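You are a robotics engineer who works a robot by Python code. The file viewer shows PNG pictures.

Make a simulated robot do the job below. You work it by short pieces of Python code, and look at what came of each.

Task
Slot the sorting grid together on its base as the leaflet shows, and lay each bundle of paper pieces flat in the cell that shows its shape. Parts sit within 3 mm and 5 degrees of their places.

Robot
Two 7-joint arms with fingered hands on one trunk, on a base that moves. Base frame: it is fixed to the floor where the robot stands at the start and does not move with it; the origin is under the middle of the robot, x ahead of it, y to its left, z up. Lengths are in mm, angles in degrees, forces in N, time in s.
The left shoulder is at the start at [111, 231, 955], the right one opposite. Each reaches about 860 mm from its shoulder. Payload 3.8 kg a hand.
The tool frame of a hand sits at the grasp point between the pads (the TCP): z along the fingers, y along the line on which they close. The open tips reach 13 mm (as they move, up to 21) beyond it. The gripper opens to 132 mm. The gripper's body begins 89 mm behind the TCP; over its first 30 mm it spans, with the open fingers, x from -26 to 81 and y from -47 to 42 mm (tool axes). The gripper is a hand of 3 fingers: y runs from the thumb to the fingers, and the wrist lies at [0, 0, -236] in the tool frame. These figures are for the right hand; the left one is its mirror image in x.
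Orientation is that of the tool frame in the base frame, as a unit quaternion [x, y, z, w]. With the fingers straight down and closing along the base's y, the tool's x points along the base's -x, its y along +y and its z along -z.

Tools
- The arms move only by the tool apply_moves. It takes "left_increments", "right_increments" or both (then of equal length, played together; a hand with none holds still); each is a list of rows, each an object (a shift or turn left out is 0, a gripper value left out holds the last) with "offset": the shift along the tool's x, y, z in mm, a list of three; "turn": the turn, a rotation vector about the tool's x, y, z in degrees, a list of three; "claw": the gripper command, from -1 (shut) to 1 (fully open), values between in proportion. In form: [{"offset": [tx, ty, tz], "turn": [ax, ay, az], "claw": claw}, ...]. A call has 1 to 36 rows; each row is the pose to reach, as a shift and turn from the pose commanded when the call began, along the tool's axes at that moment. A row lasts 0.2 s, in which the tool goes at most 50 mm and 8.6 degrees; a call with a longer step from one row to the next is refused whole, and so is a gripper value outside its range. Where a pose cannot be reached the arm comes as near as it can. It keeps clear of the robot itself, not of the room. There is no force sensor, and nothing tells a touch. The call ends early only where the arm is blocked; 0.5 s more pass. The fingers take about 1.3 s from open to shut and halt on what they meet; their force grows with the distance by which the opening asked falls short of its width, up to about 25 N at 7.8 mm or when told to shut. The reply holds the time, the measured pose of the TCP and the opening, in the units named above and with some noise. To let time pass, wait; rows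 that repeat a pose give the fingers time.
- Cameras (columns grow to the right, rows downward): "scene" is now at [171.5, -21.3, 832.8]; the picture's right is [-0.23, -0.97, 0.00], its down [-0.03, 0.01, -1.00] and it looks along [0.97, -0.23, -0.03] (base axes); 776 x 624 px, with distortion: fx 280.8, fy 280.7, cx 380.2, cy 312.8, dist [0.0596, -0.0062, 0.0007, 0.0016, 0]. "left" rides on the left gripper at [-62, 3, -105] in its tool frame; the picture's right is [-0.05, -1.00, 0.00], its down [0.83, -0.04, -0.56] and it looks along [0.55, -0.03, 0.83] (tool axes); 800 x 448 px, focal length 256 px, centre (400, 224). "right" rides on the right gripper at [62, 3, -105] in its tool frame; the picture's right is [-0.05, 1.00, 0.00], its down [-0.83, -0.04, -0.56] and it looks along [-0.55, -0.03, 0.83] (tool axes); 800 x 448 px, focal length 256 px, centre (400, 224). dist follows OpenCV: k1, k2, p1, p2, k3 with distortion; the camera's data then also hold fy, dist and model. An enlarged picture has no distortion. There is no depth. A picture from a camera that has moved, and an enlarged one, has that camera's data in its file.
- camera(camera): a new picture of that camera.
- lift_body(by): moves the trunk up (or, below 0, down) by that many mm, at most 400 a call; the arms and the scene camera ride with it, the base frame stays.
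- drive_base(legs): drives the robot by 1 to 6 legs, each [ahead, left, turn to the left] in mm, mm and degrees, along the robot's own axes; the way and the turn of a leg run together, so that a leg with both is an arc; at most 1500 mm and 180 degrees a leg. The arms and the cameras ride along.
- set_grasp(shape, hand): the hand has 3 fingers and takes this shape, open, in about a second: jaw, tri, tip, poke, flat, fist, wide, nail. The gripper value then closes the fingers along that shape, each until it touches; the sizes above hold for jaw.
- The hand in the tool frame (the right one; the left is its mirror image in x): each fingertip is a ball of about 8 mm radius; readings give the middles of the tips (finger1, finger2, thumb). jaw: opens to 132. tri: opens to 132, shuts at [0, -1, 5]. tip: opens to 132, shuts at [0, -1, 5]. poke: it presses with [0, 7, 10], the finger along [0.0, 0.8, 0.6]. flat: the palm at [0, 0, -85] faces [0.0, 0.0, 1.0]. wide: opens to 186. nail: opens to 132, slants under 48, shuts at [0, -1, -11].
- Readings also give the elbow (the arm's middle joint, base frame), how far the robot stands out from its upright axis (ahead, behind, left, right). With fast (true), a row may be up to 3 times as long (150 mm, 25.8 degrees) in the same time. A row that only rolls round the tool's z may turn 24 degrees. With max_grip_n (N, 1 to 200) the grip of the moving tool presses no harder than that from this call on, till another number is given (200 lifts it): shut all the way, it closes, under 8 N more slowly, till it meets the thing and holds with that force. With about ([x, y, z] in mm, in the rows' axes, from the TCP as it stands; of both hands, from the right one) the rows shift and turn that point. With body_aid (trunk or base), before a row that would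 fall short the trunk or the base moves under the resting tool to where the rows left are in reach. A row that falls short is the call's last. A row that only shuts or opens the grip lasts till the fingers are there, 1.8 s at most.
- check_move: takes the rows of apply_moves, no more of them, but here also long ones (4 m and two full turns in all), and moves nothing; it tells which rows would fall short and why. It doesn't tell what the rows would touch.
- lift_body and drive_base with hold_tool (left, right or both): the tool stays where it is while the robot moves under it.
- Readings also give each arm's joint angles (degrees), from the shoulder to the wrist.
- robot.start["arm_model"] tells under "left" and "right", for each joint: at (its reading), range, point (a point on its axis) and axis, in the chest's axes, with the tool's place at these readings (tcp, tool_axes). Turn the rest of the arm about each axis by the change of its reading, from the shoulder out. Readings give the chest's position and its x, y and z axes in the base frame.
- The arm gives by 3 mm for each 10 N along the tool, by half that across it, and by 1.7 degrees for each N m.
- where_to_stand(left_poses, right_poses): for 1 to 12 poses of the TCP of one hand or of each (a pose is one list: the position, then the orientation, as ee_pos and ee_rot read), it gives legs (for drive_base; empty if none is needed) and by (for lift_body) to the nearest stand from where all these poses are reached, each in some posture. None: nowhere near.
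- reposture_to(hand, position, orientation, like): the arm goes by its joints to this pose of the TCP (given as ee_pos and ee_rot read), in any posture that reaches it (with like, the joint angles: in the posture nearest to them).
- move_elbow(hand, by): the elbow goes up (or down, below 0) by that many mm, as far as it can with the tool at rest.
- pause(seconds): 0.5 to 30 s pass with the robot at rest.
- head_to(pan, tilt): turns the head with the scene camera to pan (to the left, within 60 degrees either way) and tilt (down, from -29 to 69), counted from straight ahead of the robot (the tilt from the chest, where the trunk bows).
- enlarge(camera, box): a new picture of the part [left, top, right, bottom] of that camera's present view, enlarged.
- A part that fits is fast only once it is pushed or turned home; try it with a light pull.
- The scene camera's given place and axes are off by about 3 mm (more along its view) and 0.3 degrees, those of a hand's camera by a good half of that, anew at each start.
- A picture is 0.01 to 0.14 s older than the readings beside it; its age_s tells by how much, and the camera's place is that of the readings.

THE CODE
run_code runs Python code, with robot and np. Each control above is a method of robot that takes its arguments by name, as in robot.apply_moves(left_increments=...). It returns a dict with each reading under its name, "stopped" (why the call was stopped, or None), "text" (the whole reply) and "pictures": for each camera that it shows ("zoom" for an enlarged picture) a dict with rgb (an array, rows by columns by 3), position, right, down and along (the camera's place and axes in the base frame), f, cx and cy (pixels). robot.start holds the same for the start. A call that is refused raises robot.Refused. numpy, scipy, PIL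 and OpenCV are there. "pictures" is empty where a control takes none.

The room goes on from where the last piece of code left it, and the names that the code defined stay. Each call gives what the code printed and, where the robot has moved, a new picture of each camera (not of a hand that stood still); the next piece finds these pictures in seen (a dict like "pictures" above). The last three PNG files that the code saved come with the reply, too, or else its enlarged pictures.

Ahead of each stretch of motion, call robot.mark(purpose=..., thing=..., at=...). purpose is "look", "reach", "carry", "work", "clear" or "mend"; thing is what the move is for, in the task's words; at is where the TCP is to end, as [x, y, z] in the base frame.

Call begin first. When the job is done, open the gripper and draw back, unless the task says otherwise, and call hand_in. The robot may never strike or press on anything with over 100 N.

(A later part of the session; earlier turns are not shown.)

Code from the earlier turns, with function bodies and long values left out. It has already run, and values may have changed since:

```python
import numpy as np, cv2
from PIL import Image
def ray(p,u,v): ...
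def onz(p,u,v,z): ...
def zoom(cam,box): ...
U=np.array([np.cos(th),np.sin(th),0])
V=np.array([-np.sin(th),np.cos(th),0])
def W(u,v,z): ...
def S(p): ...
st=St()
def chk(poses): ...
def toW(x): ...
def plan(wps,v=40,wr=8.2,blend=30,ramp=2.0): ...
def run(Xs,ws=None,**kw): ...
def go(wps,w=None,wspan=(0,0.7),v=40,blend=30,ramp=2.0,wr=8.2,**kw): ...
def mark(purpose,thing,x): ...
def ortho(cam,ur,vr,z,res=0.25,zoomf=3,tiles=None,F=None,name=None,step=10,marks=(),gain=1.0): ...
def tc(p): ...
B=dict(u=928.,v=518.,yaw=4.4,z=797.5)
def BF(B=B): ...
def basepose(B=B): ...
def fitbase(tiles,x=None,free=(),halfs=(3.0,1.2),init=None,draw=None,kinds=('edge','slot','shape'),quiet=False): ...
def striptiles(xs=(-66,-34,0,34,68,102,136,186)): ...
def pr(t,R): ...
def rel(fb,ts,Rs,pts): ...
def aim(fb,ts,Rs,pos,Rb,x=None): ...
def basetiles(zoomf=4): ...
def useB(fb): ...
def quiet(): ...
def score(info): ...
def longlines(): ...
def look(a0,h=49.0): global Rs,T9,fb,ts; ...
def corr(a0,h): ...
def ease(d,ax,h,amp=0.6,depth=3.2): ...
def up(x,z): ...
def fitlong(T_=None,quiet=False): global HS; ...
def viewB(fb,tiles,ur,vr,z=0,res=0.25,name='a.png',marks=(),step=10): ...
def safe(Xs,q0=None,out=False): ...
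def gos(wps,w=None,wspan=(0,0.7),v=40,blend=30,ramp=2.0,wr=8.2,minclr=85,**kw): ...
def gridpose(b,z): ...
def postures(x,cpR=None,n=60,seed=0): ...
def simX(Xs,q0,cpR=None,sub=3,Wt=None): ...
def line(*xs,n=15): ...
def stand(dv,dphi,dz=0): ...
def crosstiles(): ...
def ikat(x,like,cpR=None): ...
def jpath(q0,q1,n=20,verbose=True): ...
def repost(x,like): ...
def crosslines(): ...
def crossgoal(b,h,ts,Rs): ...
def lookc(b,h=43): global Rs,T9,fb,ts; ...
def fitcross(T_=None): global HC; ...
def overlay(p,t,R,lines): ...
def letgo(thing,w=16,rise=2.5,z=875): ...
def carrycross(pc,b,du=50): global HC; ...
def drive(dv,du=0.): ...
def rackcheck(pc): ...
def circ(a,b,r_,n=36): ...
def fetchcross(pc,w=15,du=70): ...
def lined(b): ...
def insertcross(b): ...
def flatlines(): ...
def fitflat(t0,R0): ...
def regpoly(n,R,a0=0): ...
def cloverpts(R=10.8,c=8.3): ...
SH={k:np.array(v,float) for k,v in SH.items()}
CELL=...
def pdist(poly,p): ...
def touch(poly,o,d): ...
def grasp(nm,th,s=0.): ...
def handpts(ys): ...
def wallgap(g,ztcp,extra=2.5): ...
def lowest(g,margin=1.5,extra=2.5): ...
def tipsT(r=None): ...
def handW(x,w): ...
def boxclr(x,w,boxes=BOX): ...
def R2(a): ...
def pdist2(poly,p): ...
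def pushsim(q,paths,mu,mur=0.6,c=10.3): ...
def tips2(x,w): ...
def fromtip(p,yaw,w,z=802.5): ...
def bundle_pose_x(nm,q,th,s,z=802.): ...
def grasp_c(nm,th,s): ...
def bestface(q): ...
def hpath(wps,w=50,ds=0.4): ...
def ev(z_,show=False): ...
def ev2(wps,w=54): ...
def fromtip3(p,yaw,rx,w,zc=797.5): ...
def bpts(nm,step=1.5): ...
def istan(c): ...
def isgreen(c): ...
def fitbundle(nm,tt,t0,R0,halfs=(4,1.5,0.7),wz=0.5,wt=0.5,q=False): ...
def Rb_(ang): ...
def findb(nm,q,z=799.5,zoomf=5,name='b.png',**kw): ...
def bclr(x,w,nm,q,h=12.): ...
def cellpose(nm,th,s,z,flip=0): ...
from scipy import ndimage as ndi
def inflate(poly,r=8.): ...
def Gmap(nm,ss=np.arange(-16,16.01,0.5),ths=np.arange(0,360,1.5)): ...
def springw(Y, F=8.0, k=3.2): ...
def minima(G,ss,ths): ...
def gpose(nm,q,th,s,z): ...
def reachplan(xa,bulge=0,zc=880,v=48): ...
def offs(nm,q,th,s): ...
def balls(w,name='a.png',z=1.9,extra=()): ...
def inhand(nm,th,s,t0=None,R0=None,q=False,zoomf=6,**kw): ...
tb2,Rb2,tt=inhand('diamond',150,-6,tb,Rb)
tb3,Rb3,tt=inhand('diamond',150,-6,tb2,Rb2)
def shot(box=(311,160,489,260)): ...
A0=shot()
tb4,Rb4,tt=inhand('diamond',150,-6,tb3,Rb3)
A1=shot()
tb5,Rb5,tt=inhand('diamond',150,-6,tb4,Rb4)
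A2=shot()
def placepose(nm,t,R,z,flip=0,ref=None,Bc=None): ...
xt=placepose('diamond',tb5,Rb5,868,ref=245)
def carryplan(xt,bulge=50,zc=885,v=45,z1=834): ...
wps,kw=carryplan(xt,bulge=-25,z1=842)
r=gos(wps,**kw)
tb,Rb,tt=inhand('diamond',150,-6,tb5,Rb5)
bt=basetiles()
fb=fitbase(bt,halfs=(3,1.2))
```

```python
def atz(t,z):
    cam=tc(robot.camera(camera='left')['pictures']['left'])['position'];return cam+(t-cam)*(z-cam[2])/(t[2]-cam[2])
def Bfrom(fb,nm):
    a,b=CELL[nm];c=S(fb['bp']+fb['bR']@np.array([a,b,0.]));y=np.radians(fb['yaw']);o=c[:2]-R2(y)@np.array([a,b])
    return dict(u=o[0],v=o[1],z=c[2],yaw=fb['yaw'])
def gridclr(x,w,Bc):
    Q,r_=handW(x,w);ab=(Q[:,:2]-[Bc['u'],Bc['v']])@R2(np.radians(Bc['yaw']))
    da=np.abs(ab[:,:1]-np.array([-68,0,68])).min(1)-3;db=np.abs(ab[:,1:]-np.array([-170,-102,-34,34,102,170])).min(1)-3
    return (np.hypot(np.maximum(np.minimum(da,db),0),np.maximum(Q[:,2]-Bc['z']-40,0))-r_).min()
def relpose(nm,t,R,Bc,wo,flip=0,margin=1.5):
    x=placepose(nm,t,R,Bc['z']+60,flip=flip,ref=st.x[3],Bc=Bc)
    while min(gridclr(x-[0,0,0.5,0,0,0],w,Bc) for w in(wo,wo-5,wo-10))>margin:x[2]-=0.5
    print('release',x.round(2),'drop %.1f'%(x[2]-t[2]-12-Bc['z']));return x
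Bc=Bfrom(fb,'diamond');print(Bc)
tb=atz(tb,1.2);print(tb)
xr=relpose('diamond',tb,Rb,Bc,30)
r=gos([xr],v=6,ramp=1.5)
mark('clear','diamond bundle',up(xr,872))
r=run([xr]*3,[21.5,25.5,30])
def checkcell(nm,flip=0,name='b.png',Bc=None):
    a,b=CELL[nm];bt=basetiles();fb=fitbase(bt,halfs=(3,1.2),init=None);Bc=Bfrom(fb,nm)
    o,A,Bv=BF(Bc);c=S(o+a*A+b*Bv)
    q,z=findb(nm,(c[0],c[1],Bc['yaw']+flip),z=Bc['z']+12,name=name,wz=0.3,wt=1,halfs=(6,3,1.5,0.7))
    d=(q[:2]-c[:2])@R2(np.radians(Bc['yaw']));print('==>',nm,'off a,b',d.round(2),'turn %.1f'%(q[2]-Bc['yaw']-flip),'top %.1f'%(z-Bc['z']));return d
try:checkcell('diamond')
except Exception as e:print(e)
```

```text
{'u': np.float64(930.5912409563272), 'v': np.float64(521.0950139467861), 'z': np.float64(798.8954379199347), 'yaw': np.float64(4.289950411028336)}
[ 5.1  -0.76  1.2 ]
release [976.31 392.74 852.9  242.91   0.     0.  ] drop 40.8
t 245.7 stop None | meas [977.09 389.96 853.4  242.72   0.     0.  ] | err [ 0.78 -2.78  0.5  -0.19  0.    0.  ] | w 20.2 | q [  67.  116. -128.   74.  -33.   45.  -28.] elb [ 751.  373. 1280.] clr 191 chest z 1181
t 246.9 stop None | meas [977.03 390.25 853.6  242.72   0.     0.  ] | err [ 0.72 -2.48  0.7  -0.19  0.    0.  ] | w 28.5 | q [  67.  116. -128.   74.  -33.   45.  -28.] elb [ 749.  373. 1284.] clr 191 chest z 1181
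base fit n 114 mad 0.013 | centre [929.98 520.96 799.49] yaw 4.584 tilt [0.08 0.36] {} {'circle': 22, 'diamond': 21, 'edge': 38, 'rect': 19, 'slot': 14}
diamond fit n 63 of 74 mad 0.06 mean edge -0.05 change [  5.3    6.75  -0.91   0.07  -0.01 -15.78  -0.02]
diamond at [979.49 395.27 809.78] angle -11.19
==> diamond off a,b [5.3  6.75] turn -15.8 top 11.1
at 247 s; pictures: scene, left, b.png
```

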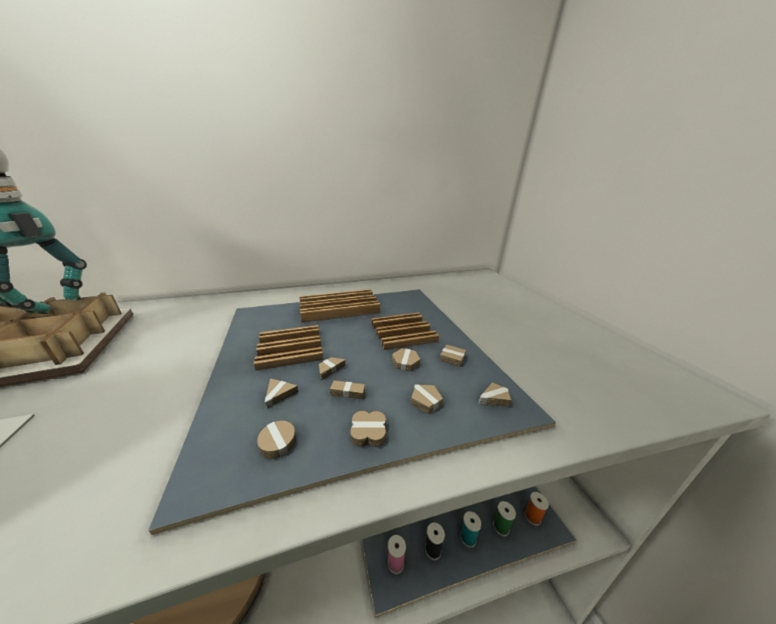

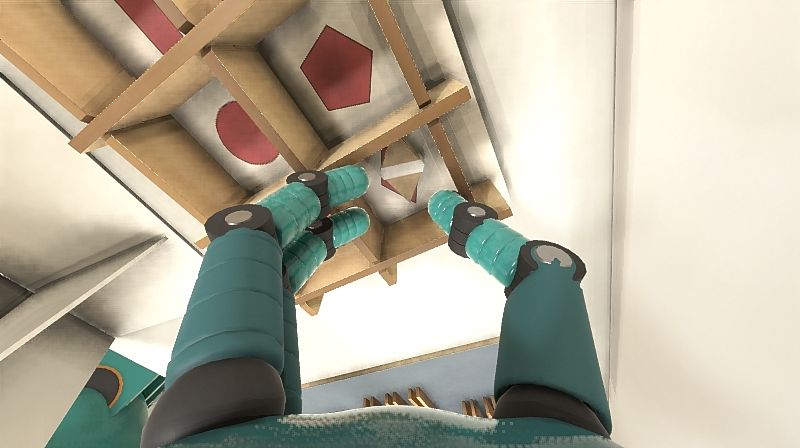

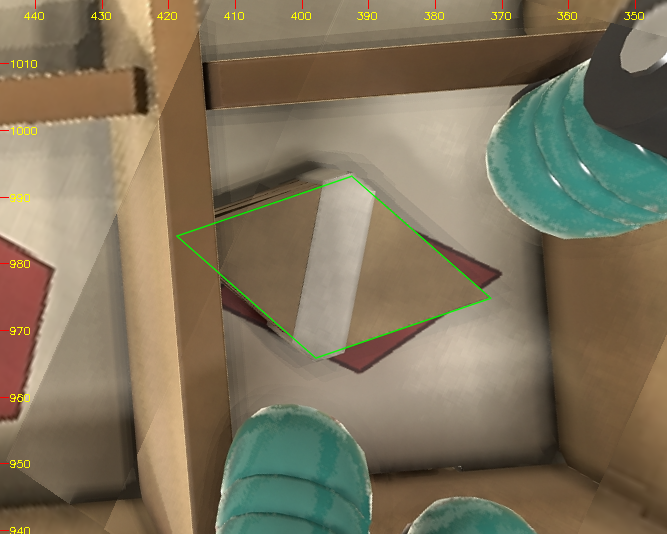

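```python
def cellq(nm,Bc,flip=0):
    o,A,Bv=BF(Bc);a,b=CELL[nm];return np.r_[S(o+a*A+b*Bv)[:2],Bc['yaw']+flip]
def follow(x0,q0,q1,f=1.0):
    da=(q1[2]-q0[2])*f;c=q0[:2]+(q1[:2]-q0[:2])*f;x=x0.copy();x[:2]=c+R2(np.radians(da))@(x0[:2]-q0[:2]);x[3]+=da;return x
def pairpose(p,yaw,w,z):
    d=np.array([np.cos(np.radians(yaw-90)),np.sin(np.radians(yaw-90))]);return np.r_[np.array(p)-d*(w/2+7.3),z,yaw,0,0]
def inside(nm,q,p):
    return cv2.pointPolygonTest(SH[nm].astype(np.float32),tuple(float(a) for a in (np.array(p)-q[:2])@R2(np.radians(q[2]))),True)
bt=basetiles();fb=fitbase(bt,halfs=(3,1.2));Bc=Bfrom(fb,'diamond');print(Bc)
q1=cellq('diamond',Bc);q0=np.array([979.9,395.4,-11.2])
for yaw in(259,263,267,271):
  for sh in(0,2,4):
    ax=np.array([np.cos(np.radians(q0[2]+90)),np.sin(np.radians(q0[2]+90))])
    x0=pairpose(q0[:2]-ax*sh,yaw,40,Bc['z']+22);x1=follow(x0,q0,q1,1.1)
    print(yaw,sh,[round(inside('diamond',q0,t),1) for t in tips2(x0,40)[:2]],'clr %.1f %.1f'%(min(gridclr(up(x0,z),40,Bc) for z in np.arange(x0[2],860,3)),min(gridclr(up(x1,z),40,Bc) for z in np.arange(x0[2],860,3))),x0.round(1))
print(safe(line(st.x,up(x0,858),x0,x1)))
quiet()
```

```text
base fit n 116 mad 0.016 | centre [929.98 520.95 799.5 ] yaw 4.583 tilt [0.08 0.36] {} {'circle': 22, 'diamond': 22, 'edge': 40, 'rect': 19, 'slot': 13}
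{'u': np.float64(929.9850434788523), 'v': np.float64(520.9570154550272), 'z': np.float64(798.685759093101), 'yaw': np.float64(4.583056113807392)}
259 0 [6.0, 6.0] clr -1.7 5.6 [1006.7  390.2  820.7  259.     0.     0. ]
259 2 [5.0, 7.0] clr 0.2 5.6 [1006.3  388.2  820.7  259.     0.     0. ]
259 4 [4.0, 8.0] clr 2.2 4.3 [1005.9  386.3  820.7  259.     0.     0. ]
263 0 [5.3, 5.3] clr -0.7 4.8 [1007.   392.1  820.7  263.     0.     0. ]
263 2 [4.3, 6.3] clr 1.2 4.9 [1006.6  390.1  820.7  263.     0.     0. ]
263 4 [3.3, 7.3] clr 3.1 3.0 [1006.2  388.1  820.7  263.     0.     0. ]
267 0 [4.6, 4.6] clr 0.4 4.2 [1007.2  394.   820.7  267.     0.     0. ]
267 2 [3.6, 5.6] clr 2.3 3.9 [1006.8  392.   820.7  267.     0.     0. ]
267 4 [2.6, 6.6] clr 4.2 1.9 [1006.4  390.   820.7  267.     0.     0. ]
271 0 [4.0, 4.0] clr 1.5 3.6 [1007.2  395.9  820.7  271.     0.     0. ]
271 2 [3.0, 5.0] clr 3.4 2.9 [1006.8  393.9  820.7  271.     0.     0. ]
271 4 [2.0, 6.0] clr 5.4 0.9 [1006.4  392.   820.7  271.     0.     0. ]
(181, np.float64(0.0), array([  62.,  106., -134.,   63.,  -14.,   45.,    6.]), array([ 778.,  337., 1249.]))
at 247 s; pictures: z.png
```

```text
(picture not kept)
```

```python
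w_=40;zf=Bc['z']
x0=pairpose(q0[:2]-ax*3.8,261,w_,zf+20.3);x1=follow(x0,q0,q1,1.08)
wps=[up(st.x,858)+[4,0,0,2,0,0],up(x0,858),up(x0,zf+28),x0]
Xs=plan(wps,v=[12,20,12,5],blend=[4,6,0,0],ramp=1.5);t=np.arange(1,len(Xs)+1)/len(Xs);ws=30+10*np.clip(t/0.35,0,1)
print(len(Xs),[round(gridclr(x,w,Bc),1) for x,w in zip(Xs,ws)])
s0=st.x.copy();st.x=x0.copy();X2=plan([x1],v=4,wr=5,ramp=1.0);st.x=x1.copy();X3=plan([up(x1,zf+28),up(x1,862)],v=[6,14],blend=0,ramp=1.0);st.x=s0
print(len(X2),len(X3),[round(gridclr(x,w_,Bc),1) for x in np.vstack([X2,X3])],chk([toW(x) for x in np.vstack([Xs,X2,X3])]).split('\n')[0])
assert min(gridclr(x,w,Bc) for x,w in zip(Xs,ws))>1.5
mark('mend','diamond bundle',x1)
r=run(Xs,list(ws));print(tipsT())
r=run(np.vstack([X2,x1,X3]))
q=checkcell('diamond')
```

```text
8 [np.float64(4.5), np.float64(7.4), np.float64(12.1), np.float64(8.3), np.float64(4.5), np.float64(2.4), np.float64(2.4), np.float64(2.4)]
5 5 [np.float64(3.9), np.float64(6.9), np.float64(6.7), np.float64(5.7), np.float64(4.1), np.float64(4.1), np.float64(4.1), np.float64(6.6), np.float64(10.4), np.float64(15.1)] every row is in reach
t 249.0 stop None | meas [1005.76  385.78  824.    261.12    0.03    0.16] | err [-0.36 -1.62  5.01  0.12  0.03  0.16] | w 38.9 | q [  59.  105. -130.   61.  -15.   46.  -20.] elb [ 780.  334. 1248.] clr 184 chest z 1182
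[[-11.8  26.2   4.8]
 [ 11.7  27.7   5.4]
 [ -0.2 -28.4   5.4]]
t 251.6 stop None | meas [1001.57  383.88  862.1   277.85    0.24   -0.09] | err [-0.18 -3.69  0.1  -0.2   0.24 -0.09] | w 39.1 | q [  65.  113. -126.   66.  -30.   49.    5.] elb [ 757.  358. 1276.] clr 200 chest z 1181
base fit n 103 mad 0.023 | centre [929.28 521.   799.68] yaw 4.744 tilt [-0.35  0.05] {} {'circle': 14, 'clover0': 5, 'clover1': 3, 'clover2': 12, 'clover3': 12, 'diamond': 18, 'edge': 39}
diamond fit n 20 of 74 mad 0.14 mean edge 0.05 change [  1.59   3.91   0.18  -0.    -0.02 -12.67  -0.15]
diamond at [975.68 392.31 811.54] angle -7.93
==> diamond off a,b [1.59 3.91] turn -12.7 top 12.2
at 252 s; pictures: scene, left, b.png
```

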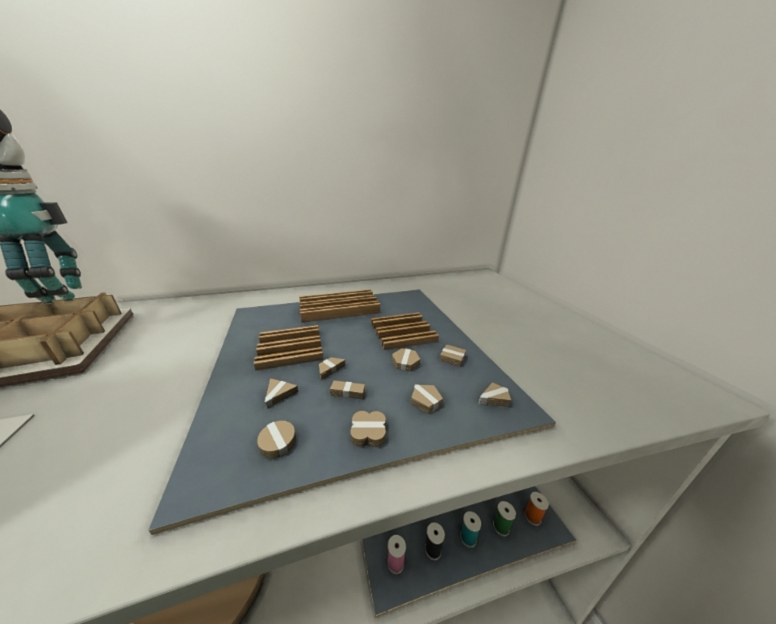

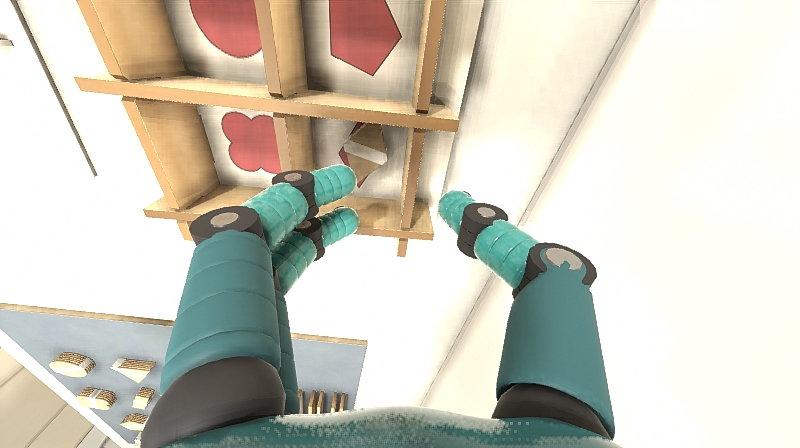

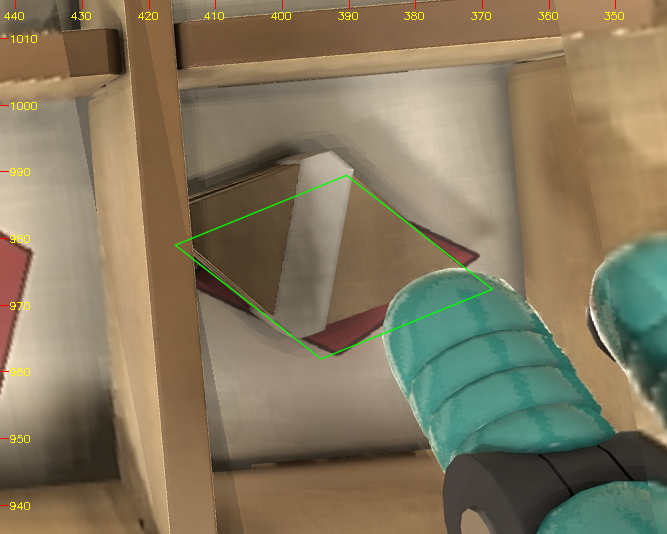

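```python
EST=dict(pentagon=(655,-140,17.6),triangle=(719,43,149),square=(729.3,-219,45.5),hexagon=(737.5,-142,-30),clover=(627.5,-56,73.6),circle=(641,41,20),rectangle=(696,-44,155),trapezoid=(751,-26,31),kite=(637,-230,-85))
def reach_b(nm,th,s,bulge=0,q=None,dw=11,yawref=270,do=True,z=826):
    q=np.array(EST[nm] if q is None else q,float);xa=gpose(nm,q,th,s,z);xa[3]+=360*round((yawref-xa[3])/360)
    wps,kw=reachplan(xa,bulge=bulge);Xs=plan(wps,**kw);w=grasp_c(nm,th,s)['w']+dw
    print(nm,xa.round(1),len(Xs),safe(Xs),'grid clr %.1f'%min(gridclr(x,max(w,st.w),B) for x in Xs if x[1]>300))
    if not do:return
    mark('reach',nm+' bundle',up(xa,801.4));gos(wps,w=w,wspan=(0.2,0.75),**kw)
    return findb(nm,q,wz=0.3,wt=1,halfs=(6,3,1.5,0.7))
for th in(144,216):
    for bl in(0,50):reach_b('pentagon',th,0,bulge=bl,do=False)
```

```text
pentagon [ 656.  -140.3  826.   251.6    0.     0. ] 18 (177, np.float64(0.0), array([ 77.,  64., -86., 110., -99.,  69., 107.]), array([ 793.,  101., 1173.])) grid clr 16.8
pentagon [ 656.  -140.3  826.   251.6    0.     0. ] 18 (190, np.float64(0.0), array([ 79.,  64., -89., 110., -98.,  67., 108.]), array([ 792.,   98., 1182.])) grid clr 16.9
pentagon [ 655.7 -139.1  826.   323.6    0.     0. ] 18 (163, np.float64(0.0), array([  49.,   54.,  -48.,  109., -113.,   94.,  172.]), array([ 773.,  136., 1054.])) grid clr 16.8
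pentagon [ 655.7 -139.1  826.   323.6    0.     0. ] 18 (161, np.float64(0.0), array([  49.,   54.,  -48.,  109., -113.,   94.,  172.]), array([ 773.,  136., 1054.])) grid clr 16.9
at 252 s; pictures: none, as the robot has not moved
```

```python
q,zd=reach_b('pentagon',144,0,bulge=50)
```

```text
pentagon [ 656.  -140.3  826.   251.6    0.     0. ] 18 (190, np.float64(0.0), array([ 79.,  64., -89., 110., -98.,  67., 108.]), array([ 792.,   98., 1182.])) grid clr 16.9
t 255.7 stop None | meas [ 654.33 -140.49  823.2   251.75    0.11   -0.2 ] | err [-1.71 -0.15 -2.8   0.15  0.11 -0.2 ] | w 41.8 | q [ 79.  63. -90. 110. -99.  67. 108.] elb [ 790.   96. 1182.] clr 230 chest z 1182
pentagon fit n 92 of 92 mad 0.07 mean edge 0.06 change [ 0.84  1.08  2.59 -0.14  0.12  2.38  0.04]
pentagon at [ 655.47 -138.71  802.09] angle 19.98
at 256 s; pictures: scene, left, b.png
```

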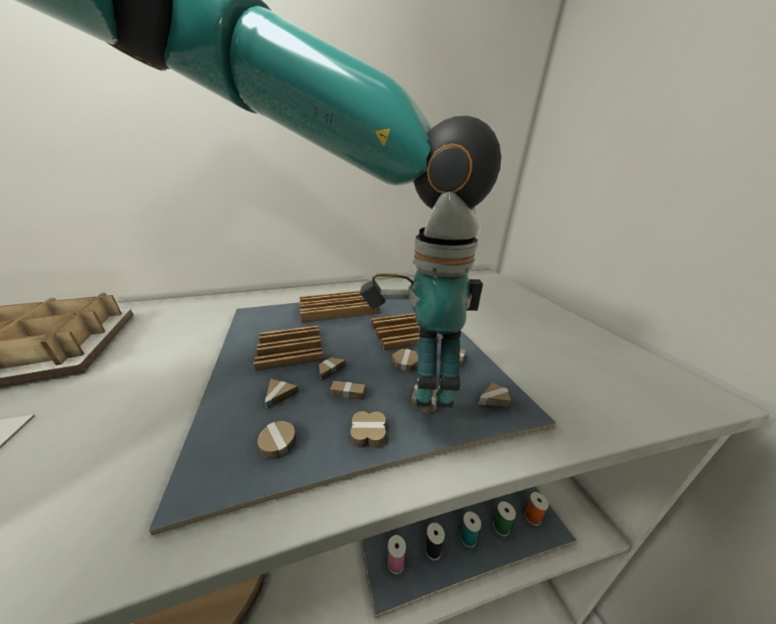

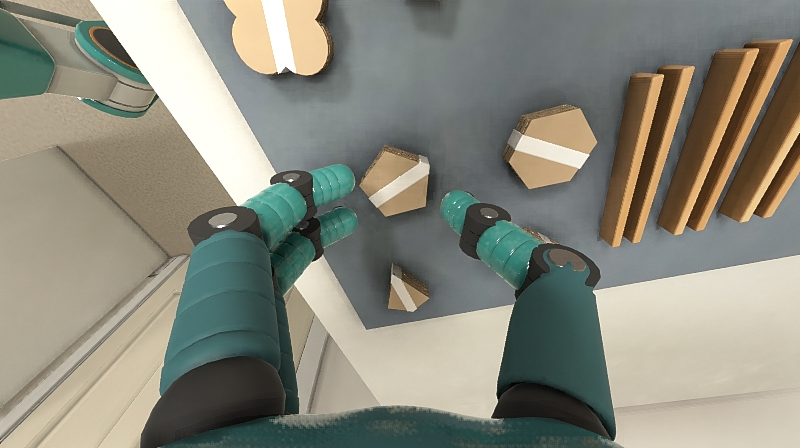

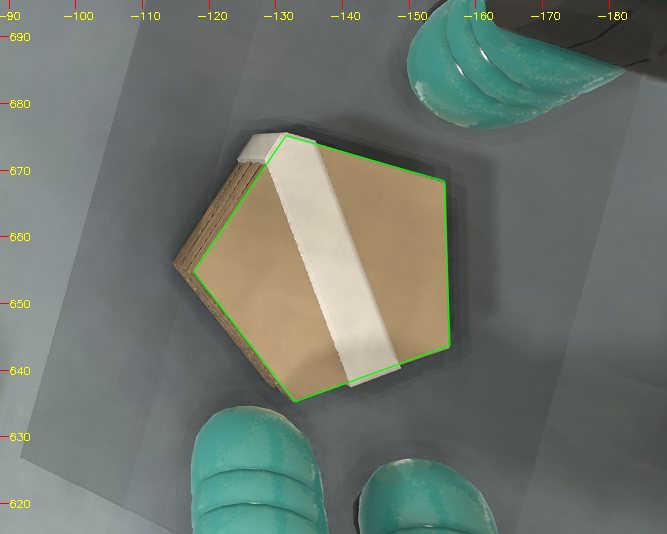

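```python
def pick_b(nm,q,zd,th,s,short=6.5,depth=1.9,tol=(1.5,1.5,0.9),ytol=3):
    g=grasp_c(nm,th,s);xg=gpose(nm,q,th,s,zd+depth);xg[3]+=360*round((st.x[3]-xg[3])/360)
    gos([xg],v=10)
    q2,z2=findb(nm,q,z=zd,wz=0.3,wt=1,halfs=(3,1.5,0.7))
    x2=gpose(nm,q2,th,s,z2+depth);x2[3]+=360*round((st.x[3]-x2[3])/360);_,R=toW(st.x);d=R.T@(W(*x2[:3])-W(*st.x[:3]));print('left to go (tool)',d.round(2),'yaw %.1f'%(x2[3]-st.x[3]))
    wc_=g['w']-short
    if (np.abs(d)>tol).any() or abs(x2[3]-st.x[3])>ytol:r=run([x2,x2],[None,wc_],max_grip_n=200)
    else:r=run([st.x.copy()],[wc_],max_grip_n=200)
    print(tipsT());return inhand(nm,th,s)[:2]
tb,Rb=pick_b('pentagon',q,zd,144,0)
Image.fromarray(shot()['rgb']).save('a.png')
```

```text
t 257.0 stop None | meas [ 656.64 -139.8   802.8   253.65    0.12   -0.2 ] | err [ 0.11 -0.79 -1.19 -0.33  0.12 -0.2 ] | w 41.9 | q [  77.   62.  -90.  108. -101.   66.  110.] elb [ 789.   93. 1168.] clr 227 chest z 1182
pentagon fit n 92 of 92 mad 0.06 mean edge -0.01 change [ 0.39  1.51 -0.7   0.01  0.11  0.06  0.03]
pentagon at [ 655.32 -137.16  801.38] angle 20.04
left to go (tool) [-1.45  0.57  0.7 ] yaw 0.1
t 257.7 stop None | meas [ 656.74 -139.78  803.2   253.65    0.27   -0.24] | err [ 0.21 -0.76 -0.79 -0.33  0.27 -0.24] | w 28.0 | q [  77.   62.  -90.  108. -101.   66.  110.] elb [ 789.   93. 1168.] clr 227 chest z 1182
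[[-11.9  23.4   5.2]
 [ 12.3  23.    5.1]
 [ -0.4 -24.3   4.8]]
pentagon fit n 78 of 92 mad 0.05 mean edge -0.00 change [ 0.25  1.03 -0.76  0.01  1.57 -0.14  0.05]
  t=nan in hand [-0.98  1.51  2.66] yaw -125.86 tilt [-0.9 -1.3]
at 258 s; pictures: scene, left, b.png, a.png
```

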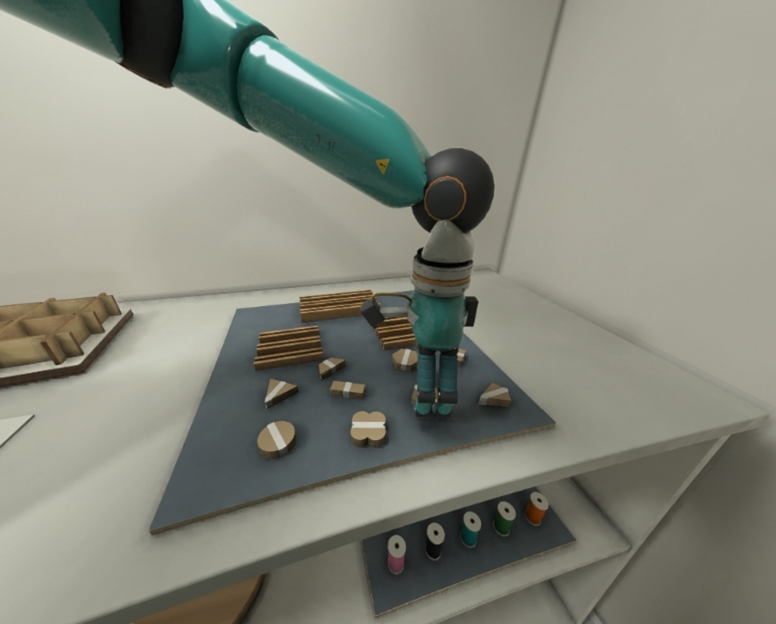

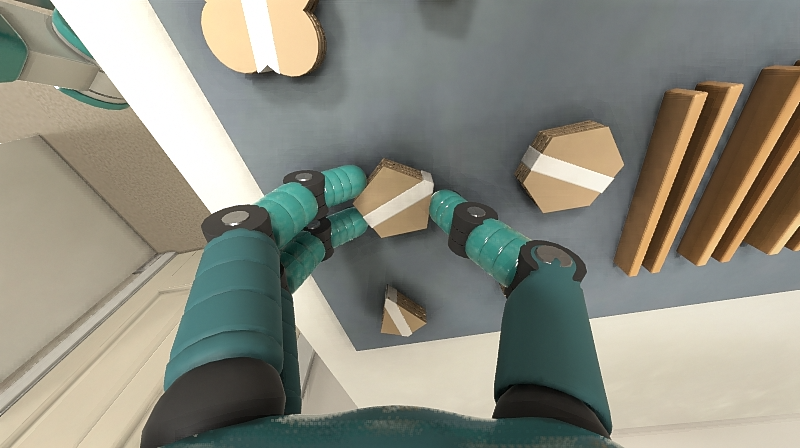

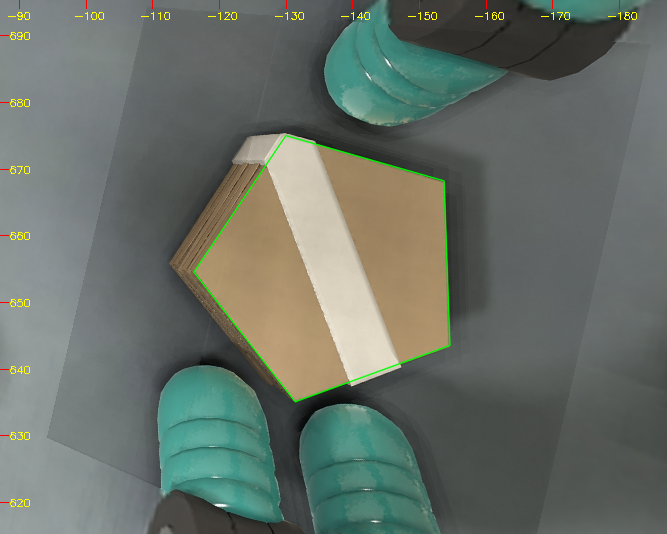

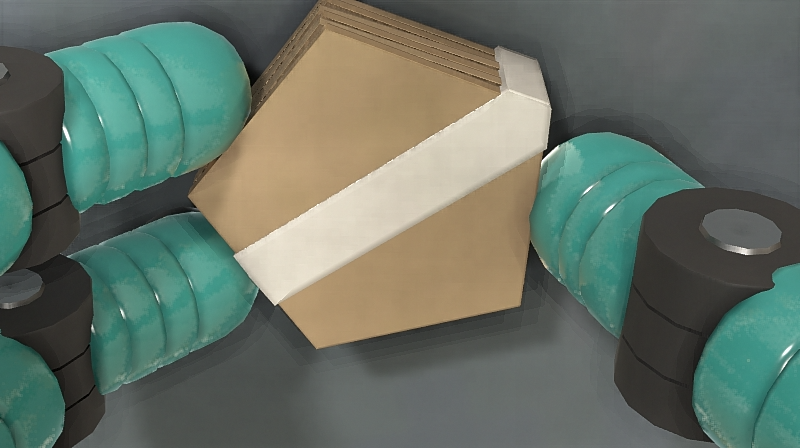

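```python
rr=robot.camera(camera='left');print(rr.get('t'),rr.get('left_grip_width'),rr.get('left_fingertips'))
tb,Rb,tt=inhand('pentagon',144,0,tb,Rb);Image.fromarray(shot()['rgb']).save('a.png')
def carry_b(nm,th,s,tb,Rb,bulge=50,ref=None,flip=0,zt=868,do=True):
    xt=placepose(nm,tb,Rb,zt,flip=flip,ref=st.x[3] if ref is None else ref)
    wps,kw=carryplan(xt,bulge=bulge,z1=838);Xs=plan(wps,**kw);print(xt.round(1),len(Xs),safe(Xs))
    if not do:return
    mark('carry',nm+' bundle',up(xt,854));r=gos(wps,**kw);print(tipsT())
    t2,R2_,tt=inhand(nm,th,s,tb,Rb);fb=fitbase(basetiles(),halfs=(3,1.2));return t2,R2_,fb
carry_b('pentagon',144,0,tb,Rb,do=False)
```

```text
None None None
pentagon fit n 77 of 92 mad 0.05 mean edge -0.01 change [ 0.05  0.1   0.22  0.18 -0.07 -0.06  0.04]
  t=nan in hand [-1.1   1.52  2.44] yaw -125.81 tilt [-0.7 -1.3]
[969.9 454.1 868.  238.7   0.    0. ] 22 (178, np.float64(0.0), array([  81.,  120., -145.,   67.,  -29.,   49.,  -42.]), array([ 735.,  394., 1279.]))
at 258 s; pictures: a.png
```

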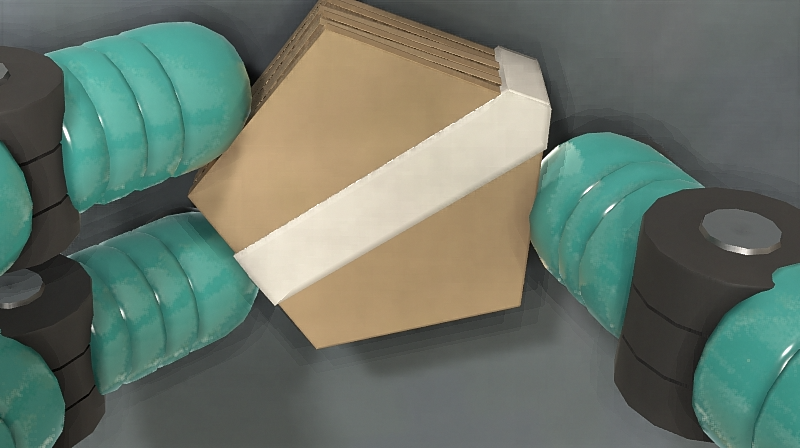

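```python
t2,Rb2,fb=carry_b('pentagon',144,0,tb,Rb)
Image.fromarray(shot()['rgb']).save('a.png')
```

```text
[969.9 454.1 868.  238.7   0.    0. ] 22 (178, np.float64(0.0), array([  81.,  120., -145.,   67.,  -29.,   49.,  -42.]), array([ 735.,  394., 1279.]))
t 262.6 stop None | meas [969.33 451.48 867.1  238.82   0.11   0.05] | err [-0.54 -2.59 -0.9   0.08  0.11  0.05] | w 25.2 | q [  76.  119. -142.   67.  -26.   48.  -44.] elb [ 739.  388. 1282.] clr 190 chest z 1182
[[-12.6  19.4   4.5]
 [ 11.   20.    5.3]
 [ -0.6 -20.6   4.8]]
pentagon fit n 12 of 92 mad 0.12 mean edge 0.00 change [ 4.18  1.47  3.33 -3.06 -4.5   3.87  0.  ]
  t=nan in hand [-4.78 -1.09 -0.79] yaw -129.78 tilt [-0.6  4.1]
base fit n 309 mad 0.014 | centre [931.54 520.67 799.32] yaw 4.380 tilt [-0.01  0.39] {} {'clover1': 4, 'clover2': 2, 'clover3': 12, 'diamond': 6, 'edge': 59, 'rect': 92, 'slot': 4, 'trap': 28, 'tri': 102}
at 263 s; pictures: scene, left, a.png
```

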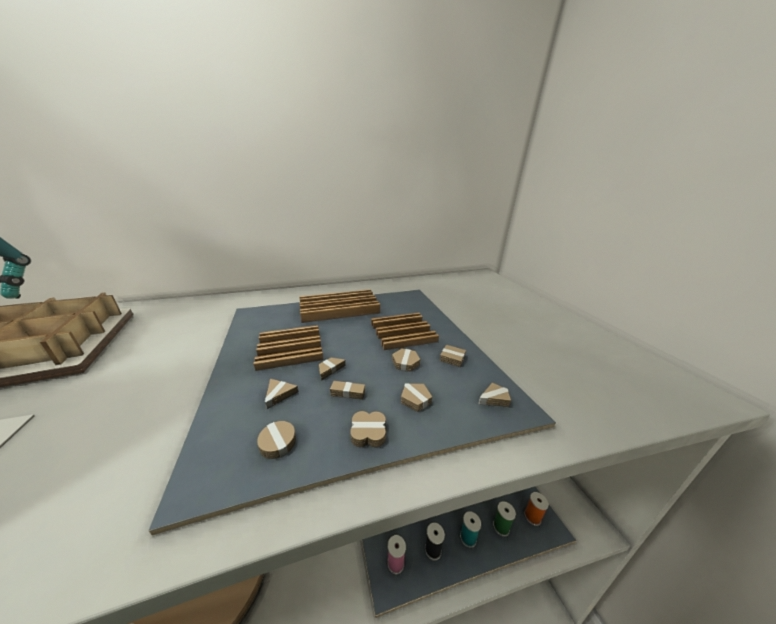

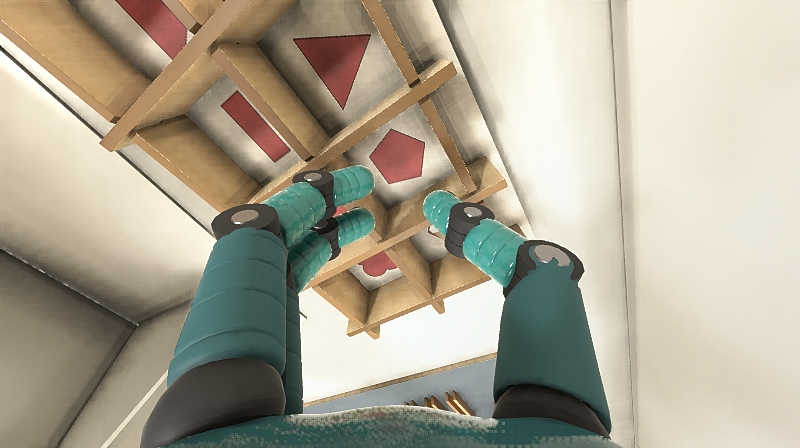

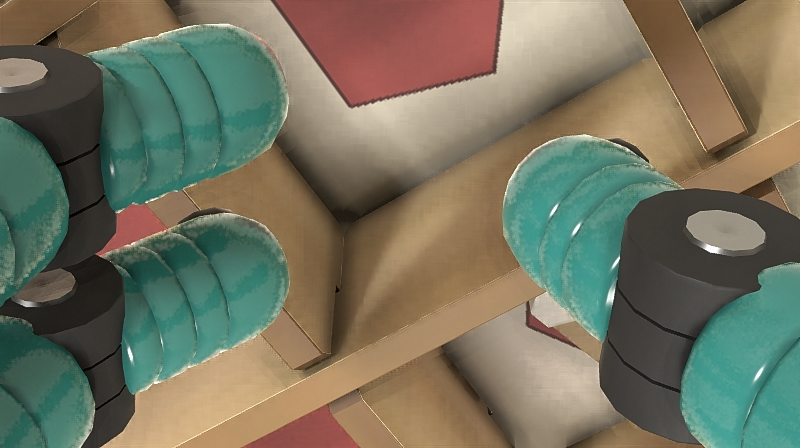

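```python
za=zoom('scene',[340,362,440,452]);Image.fromarray(za['rgb']).save('a.png')
zb=zoom('scene',[245,345,375,462]);Image.fromarray(zb['rgb']).save('b.png')
o=ortho('scene',(590,790),(-270,80),799.5,res=0.35,zoomf=5,name='c.png')
```

```text
at 263 s; pictures: a.png, b.png, c.png
```

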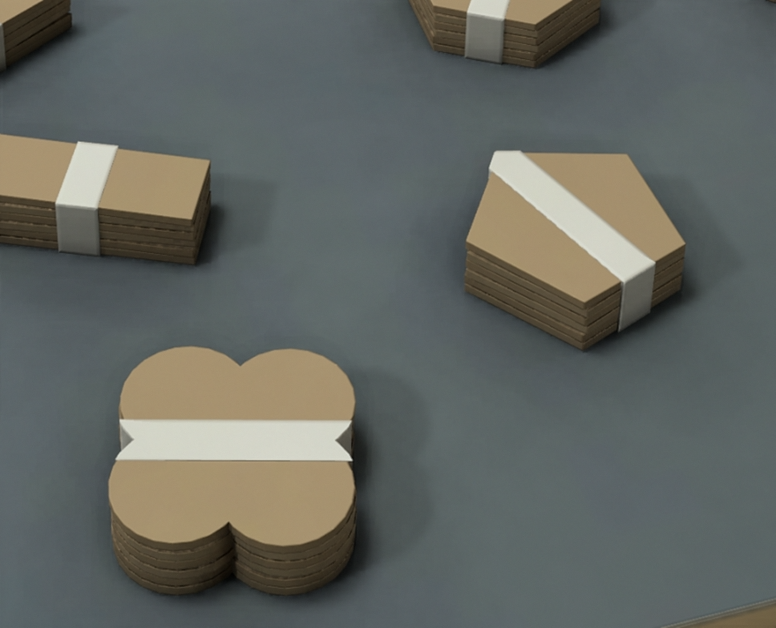

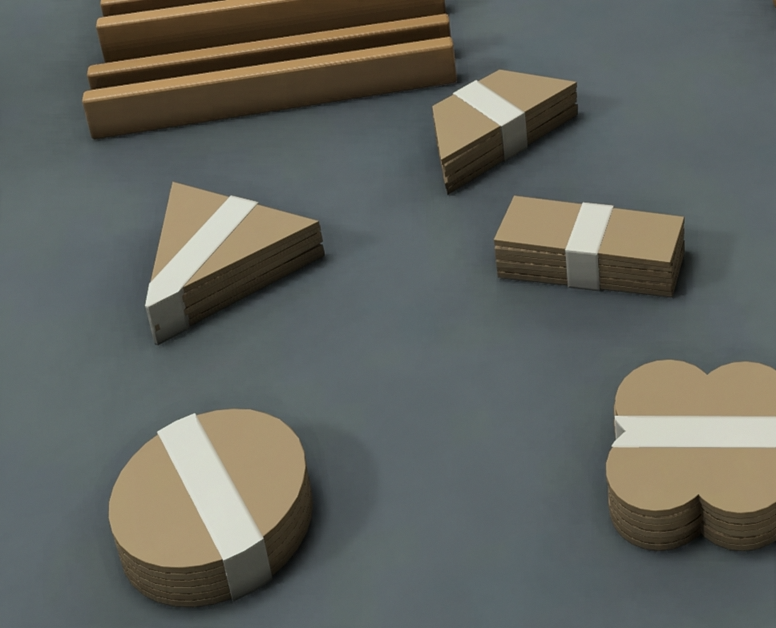

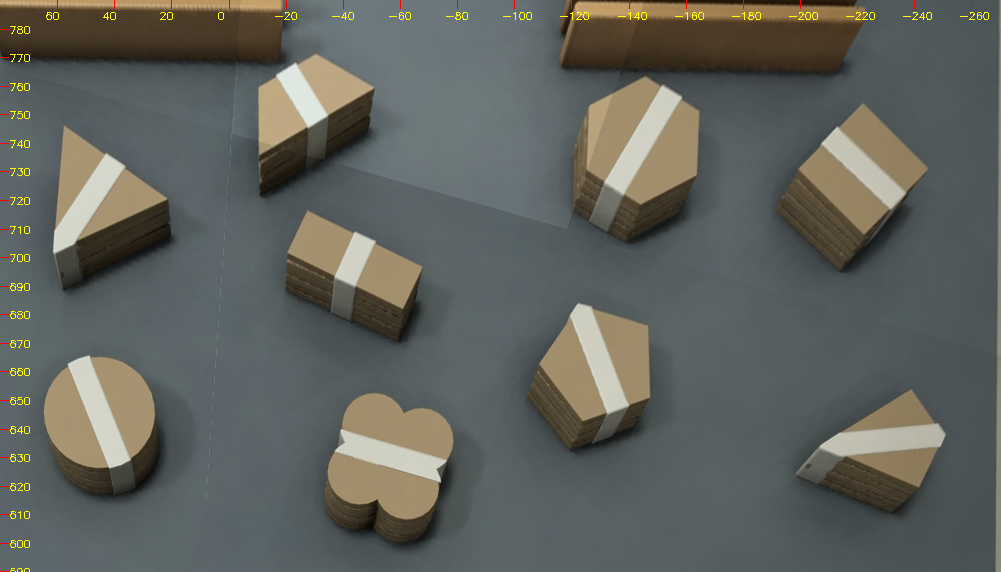

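```python
c=za;pt=onz(c,585,303,799.5);o_,d_=ray(c,585,349);k=((pt-o_)[:2]@d_[:2])/(d_[:2]@d_[:2]);print('pentagon thickness',799.5-(o_+k*d_)[2])
pt=onz(c,192,219,799.5);o_,d_=ray(c,195,263);k=((pt-o_)[:2]@d_[:2])/(d_[:2]@d_[:2]);print('rectangle thickness',799.5-(o_+k*d_)[2])
B.update(u=930.6,v=520.8,z=799.4,yaw=4.45)
q=np.array([661,-128.5,20.]);xa=gpose('pentagon',q,144,0,826)
wps,kw=reachplan(xa,bulge=50)
mark('mend','pentagon bundle',up(xa,802));gos(wps,w=42,wspan=(0.2,0.75),**kw)
q,zd=findb('pentagon',q,z=801,wz=0.3,wt=1,halfs=(6,3,1.5,0.7))
```

```text
pentagon thickness 11.275117666420442
rectangle thickness 11.185549047650966
t 266.8 stop None | meas [ 659.97 -131.84  822.5   254.      0.06   -0.1 ] | err [-2.09 -3.04 -3.5   0.    0.06 -0.1 ] | w 40.5 | q [  72.   65.  -81.  111. -102.   72.  109.] elb [ 798.  117. 1160.] clr 212 chest z 1181
pentagon fit n 92 of 92 mad 0.06 mean edge 0.01 change [ 3.1   2.35  0.91 -0.05  0.09  0.33  0.03]
pentagon at [ 663.11 -125.23  801.91] angle 20.33
at 267 s; pictures: scene, left, b.png
```

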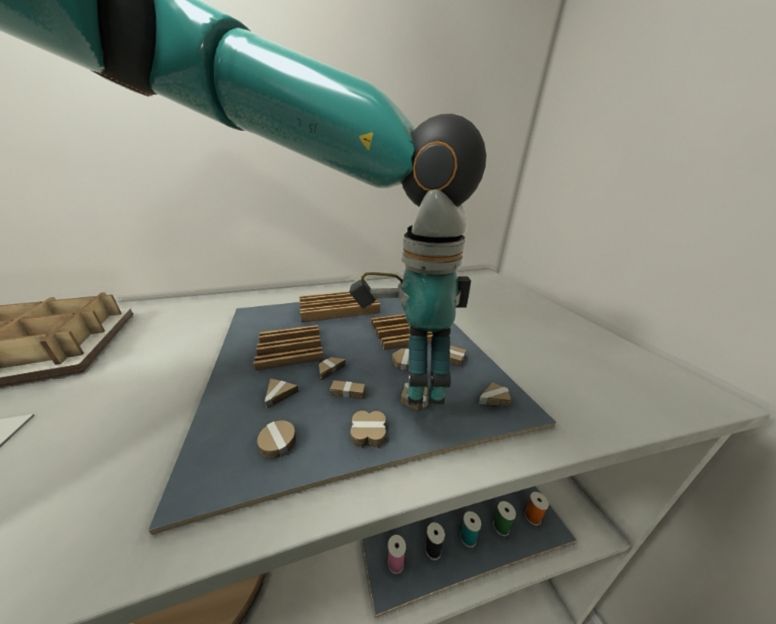

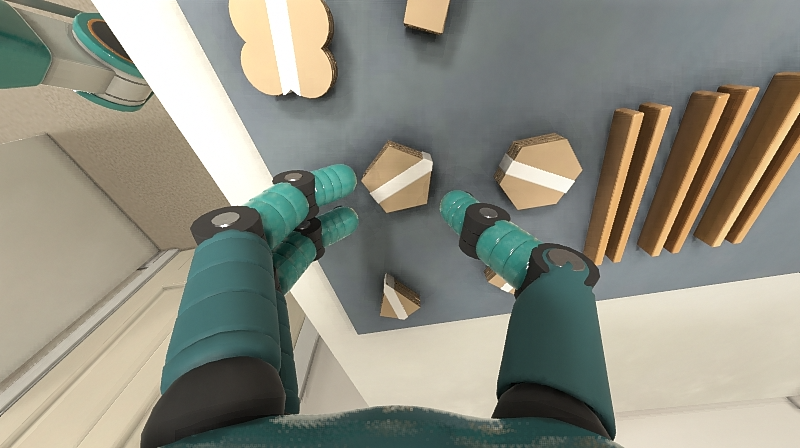

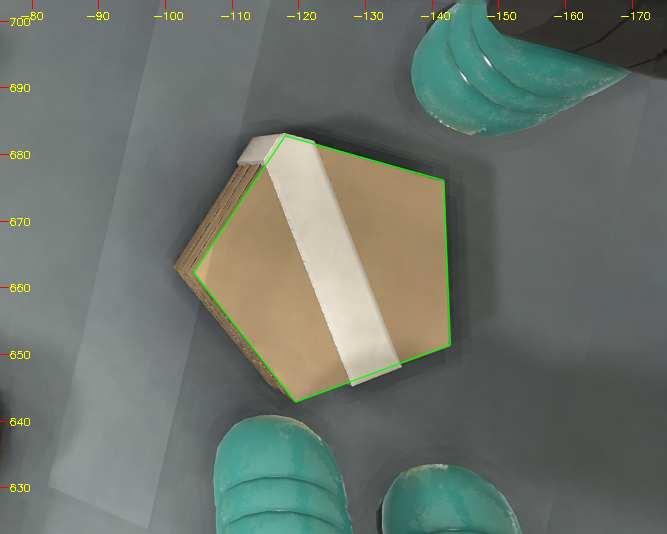

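```python
RX=-1.1
def gap(im):
    a=im['rgb'].astype(int);gm=(a[...,1]>a[...,0]+22)&(a[...,1]>a[...,2]-6);gm=ndi.binary_opening(gm,np.ones((3,3)))
    f1=np.where(gm[20:170,:395].any(0))[0].max();f2=np.where(gm[230:330,:395].any(0))[0].max();th=395+np.where(gm[130:290,395:].any(0))[0].min()
    return int(f1),int(f2),int(th),round((th-(f1+f2)/2)/8.9,1)
def pick_b(nm,q,zd,th,s,short=6.5,depth=1.2,tol=(1.3,1.5,0.8),ytol=3,hold=3):
    g=grasp_c(nm,th,s);xg=gpose(nm,q,th,s,zd+depth);xg[3]+=360*round((st.x[3]-xg[3])/360);xg[4]=RX
    gos([xg],v=10)
    q2,z2=findb(nm,q,z=zd,wz=0.3,wt=1,halfs=(3,1.5,0.7))
    x2=gpose(nm,q2,th,s,z2+depth);x2[3]+=360*round((st.x[3]-x2[3])/360);x2[4]=RX;_,R=toW(st.x);d=R.T@(W(*x2[:3])-W(*st.x[:3]));print('left to go (tool)',d.round(2),'yaw %.1f'%(x2[3]-st.x[3]))
    wc_=g['w']-short;print('open gap',gap(shot()))
    if abs(d[0])>tol[0] or abs(d[1])>tol[1] or d[2]>tol[2] or abs(x2[3]-st.x[3])>ytol:
        x2[2]=min(max(x2[2],st.x[2]-1.2),st.x[2]);r=run([x2]*(2+hold),[None]+[wc_]*(1+hold),max_grip_n=200)
    else:r=run([st.x.copy()]*(1+hold),[wc_]*(1+hold),max_grip_n=200)
    a=shot();Image.fromarray(a['rgb']).save('a.png');print(tipsT(),'gap',gap(a),'contact',g['w']);return inhand(nm,th,s)[:2]
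tb,Rb=pick_b('pentagon',q,zd,144,0)
```

```text
t 268.1 stop None | meas [ 665.34 -127.24  801.8   254.06   -0.71   -0.16] | err [ 1.17 -1.71 -1.31 -0.27  0.39 -0.16] | w 40.5 | q [  70.   64.  -82.  109. -103.   70.  108.] elb [ 799.  115. 1151.] clr 207 chest z 1181
pentagon fit n 90 of 92 mad 0.07 mean edge -0.01 change [-1.26  0.86 -0.97  0.05  0.12  0.47  0.03]
pentagon at [ 661.62 -124.86  800.95] angle 20.80
left to go (tool) [0.03 1.51 1.  ] yaw 0.5
open gap (205, 211, 575, np.float64(41.2))
t 269.7 stop None | meas [ 665.06 -127.4   801.1   254.57   -0.51   -0.04] | err [ 2.38 -2.25 -1.05 -0.23  0.59 -0.04] | w 29.1 | q [  70.   64.  -82.  109. -103.   69.  108.] elb [ 796.  118. 1149.] clr 206 chest z 1181
[[-12.6  18.9   4.7]
 [ 11.8  19.6   4.2]
 [  0.9 -24.4   2.2]] gap (290, 283, 534, np.float64(27.8)) contact 30.99999999999939
pentagon fit n 72 of 92 mad 0.04 mean edge 0.01 change [ 1.61 -0.82  0.36 -1.01  0.87 -0.26  0.05]
  t=nan in hand [-0.28 -0.68  1.54] yaw -125.73 tilt [-1.3 -0.1]
at 270 s; pictures: scene, left, b.png, a.png
```

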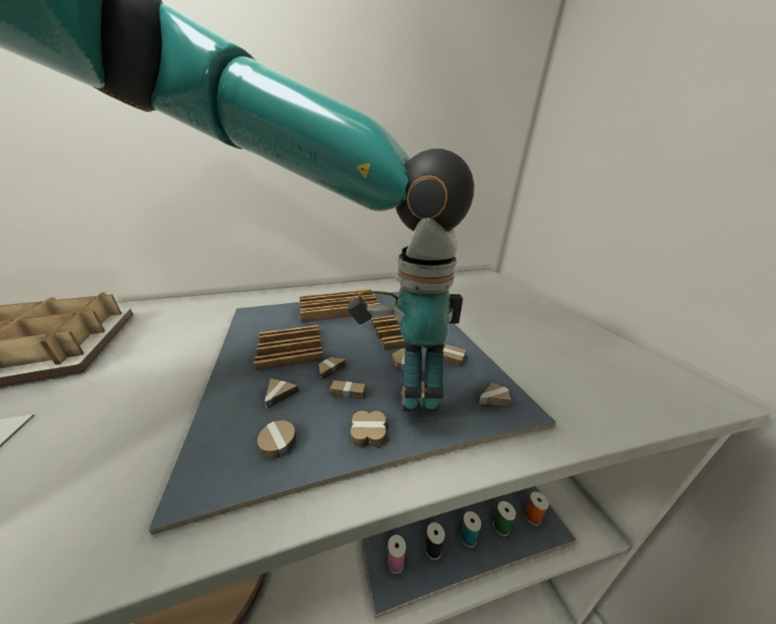

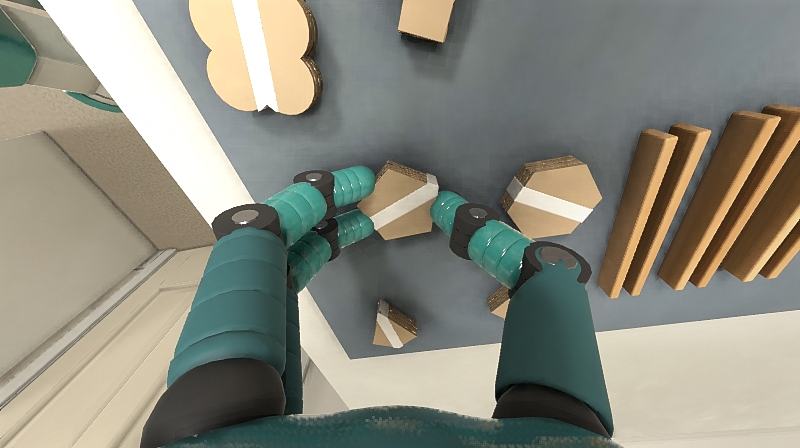

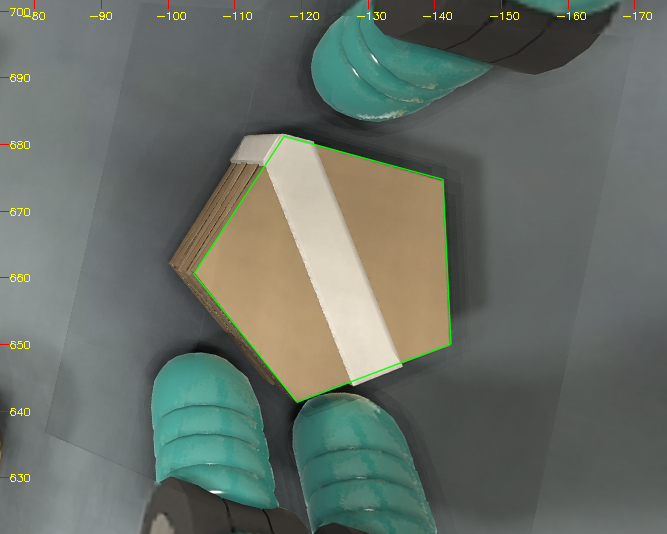

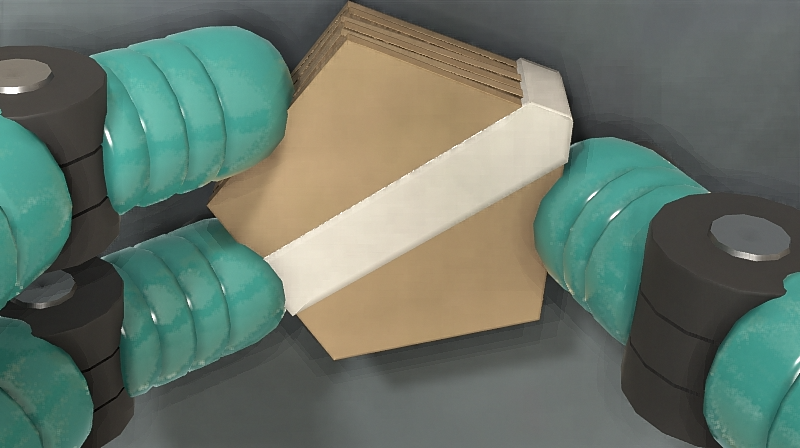

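```python
xt=placepose('pentagon',tb,Rb,868,ref=st.x[3]);mark('carry','pentagon bundle',up(xt,854))
A0=shot()
r=go([up(st.x,st.x[2]+20)],v=7,ramp=2);A1=shot();print(tipsT(),gap(A1))
t2,Rb2,tt=inhand('pentagon',144,0,tb,Rb)
Image.fromarray(A0['rgb']).save('a.png');Image.fromarray(A1['rgb']).save('b.png')
```

```text
t 270.9 stop None | meas [ 662.2  -127.39  820.6   254.57   -1.02   -0.09] | err [-0.49 -2.24 -1.55 -0.23  0.08 -0.09] | w 28.9 | q [  71.   66.  -81.  110. -101.   71.  108.] elb [ 797.  121. 1158.] clr 208 chest z 1181
[[-12.6  18.9   4.7]
 [ 11.8  19.6   4.2]
 [  0.9 -24.4   2.2]] (289, 284, 533, np.float64(27.7))
pentagon fit n 63 of 92 mad 0.03 mean edge 0.01 change [-0.35  0.   -0.13  0.2  -0.97  0.52  0.06]
  t=nan in hand [-0.08 -0.39  1.66] yaw -126.26 tilt [-0.6  0.6]
at 271 s; pictures: scene, left, a.png, b.png
```

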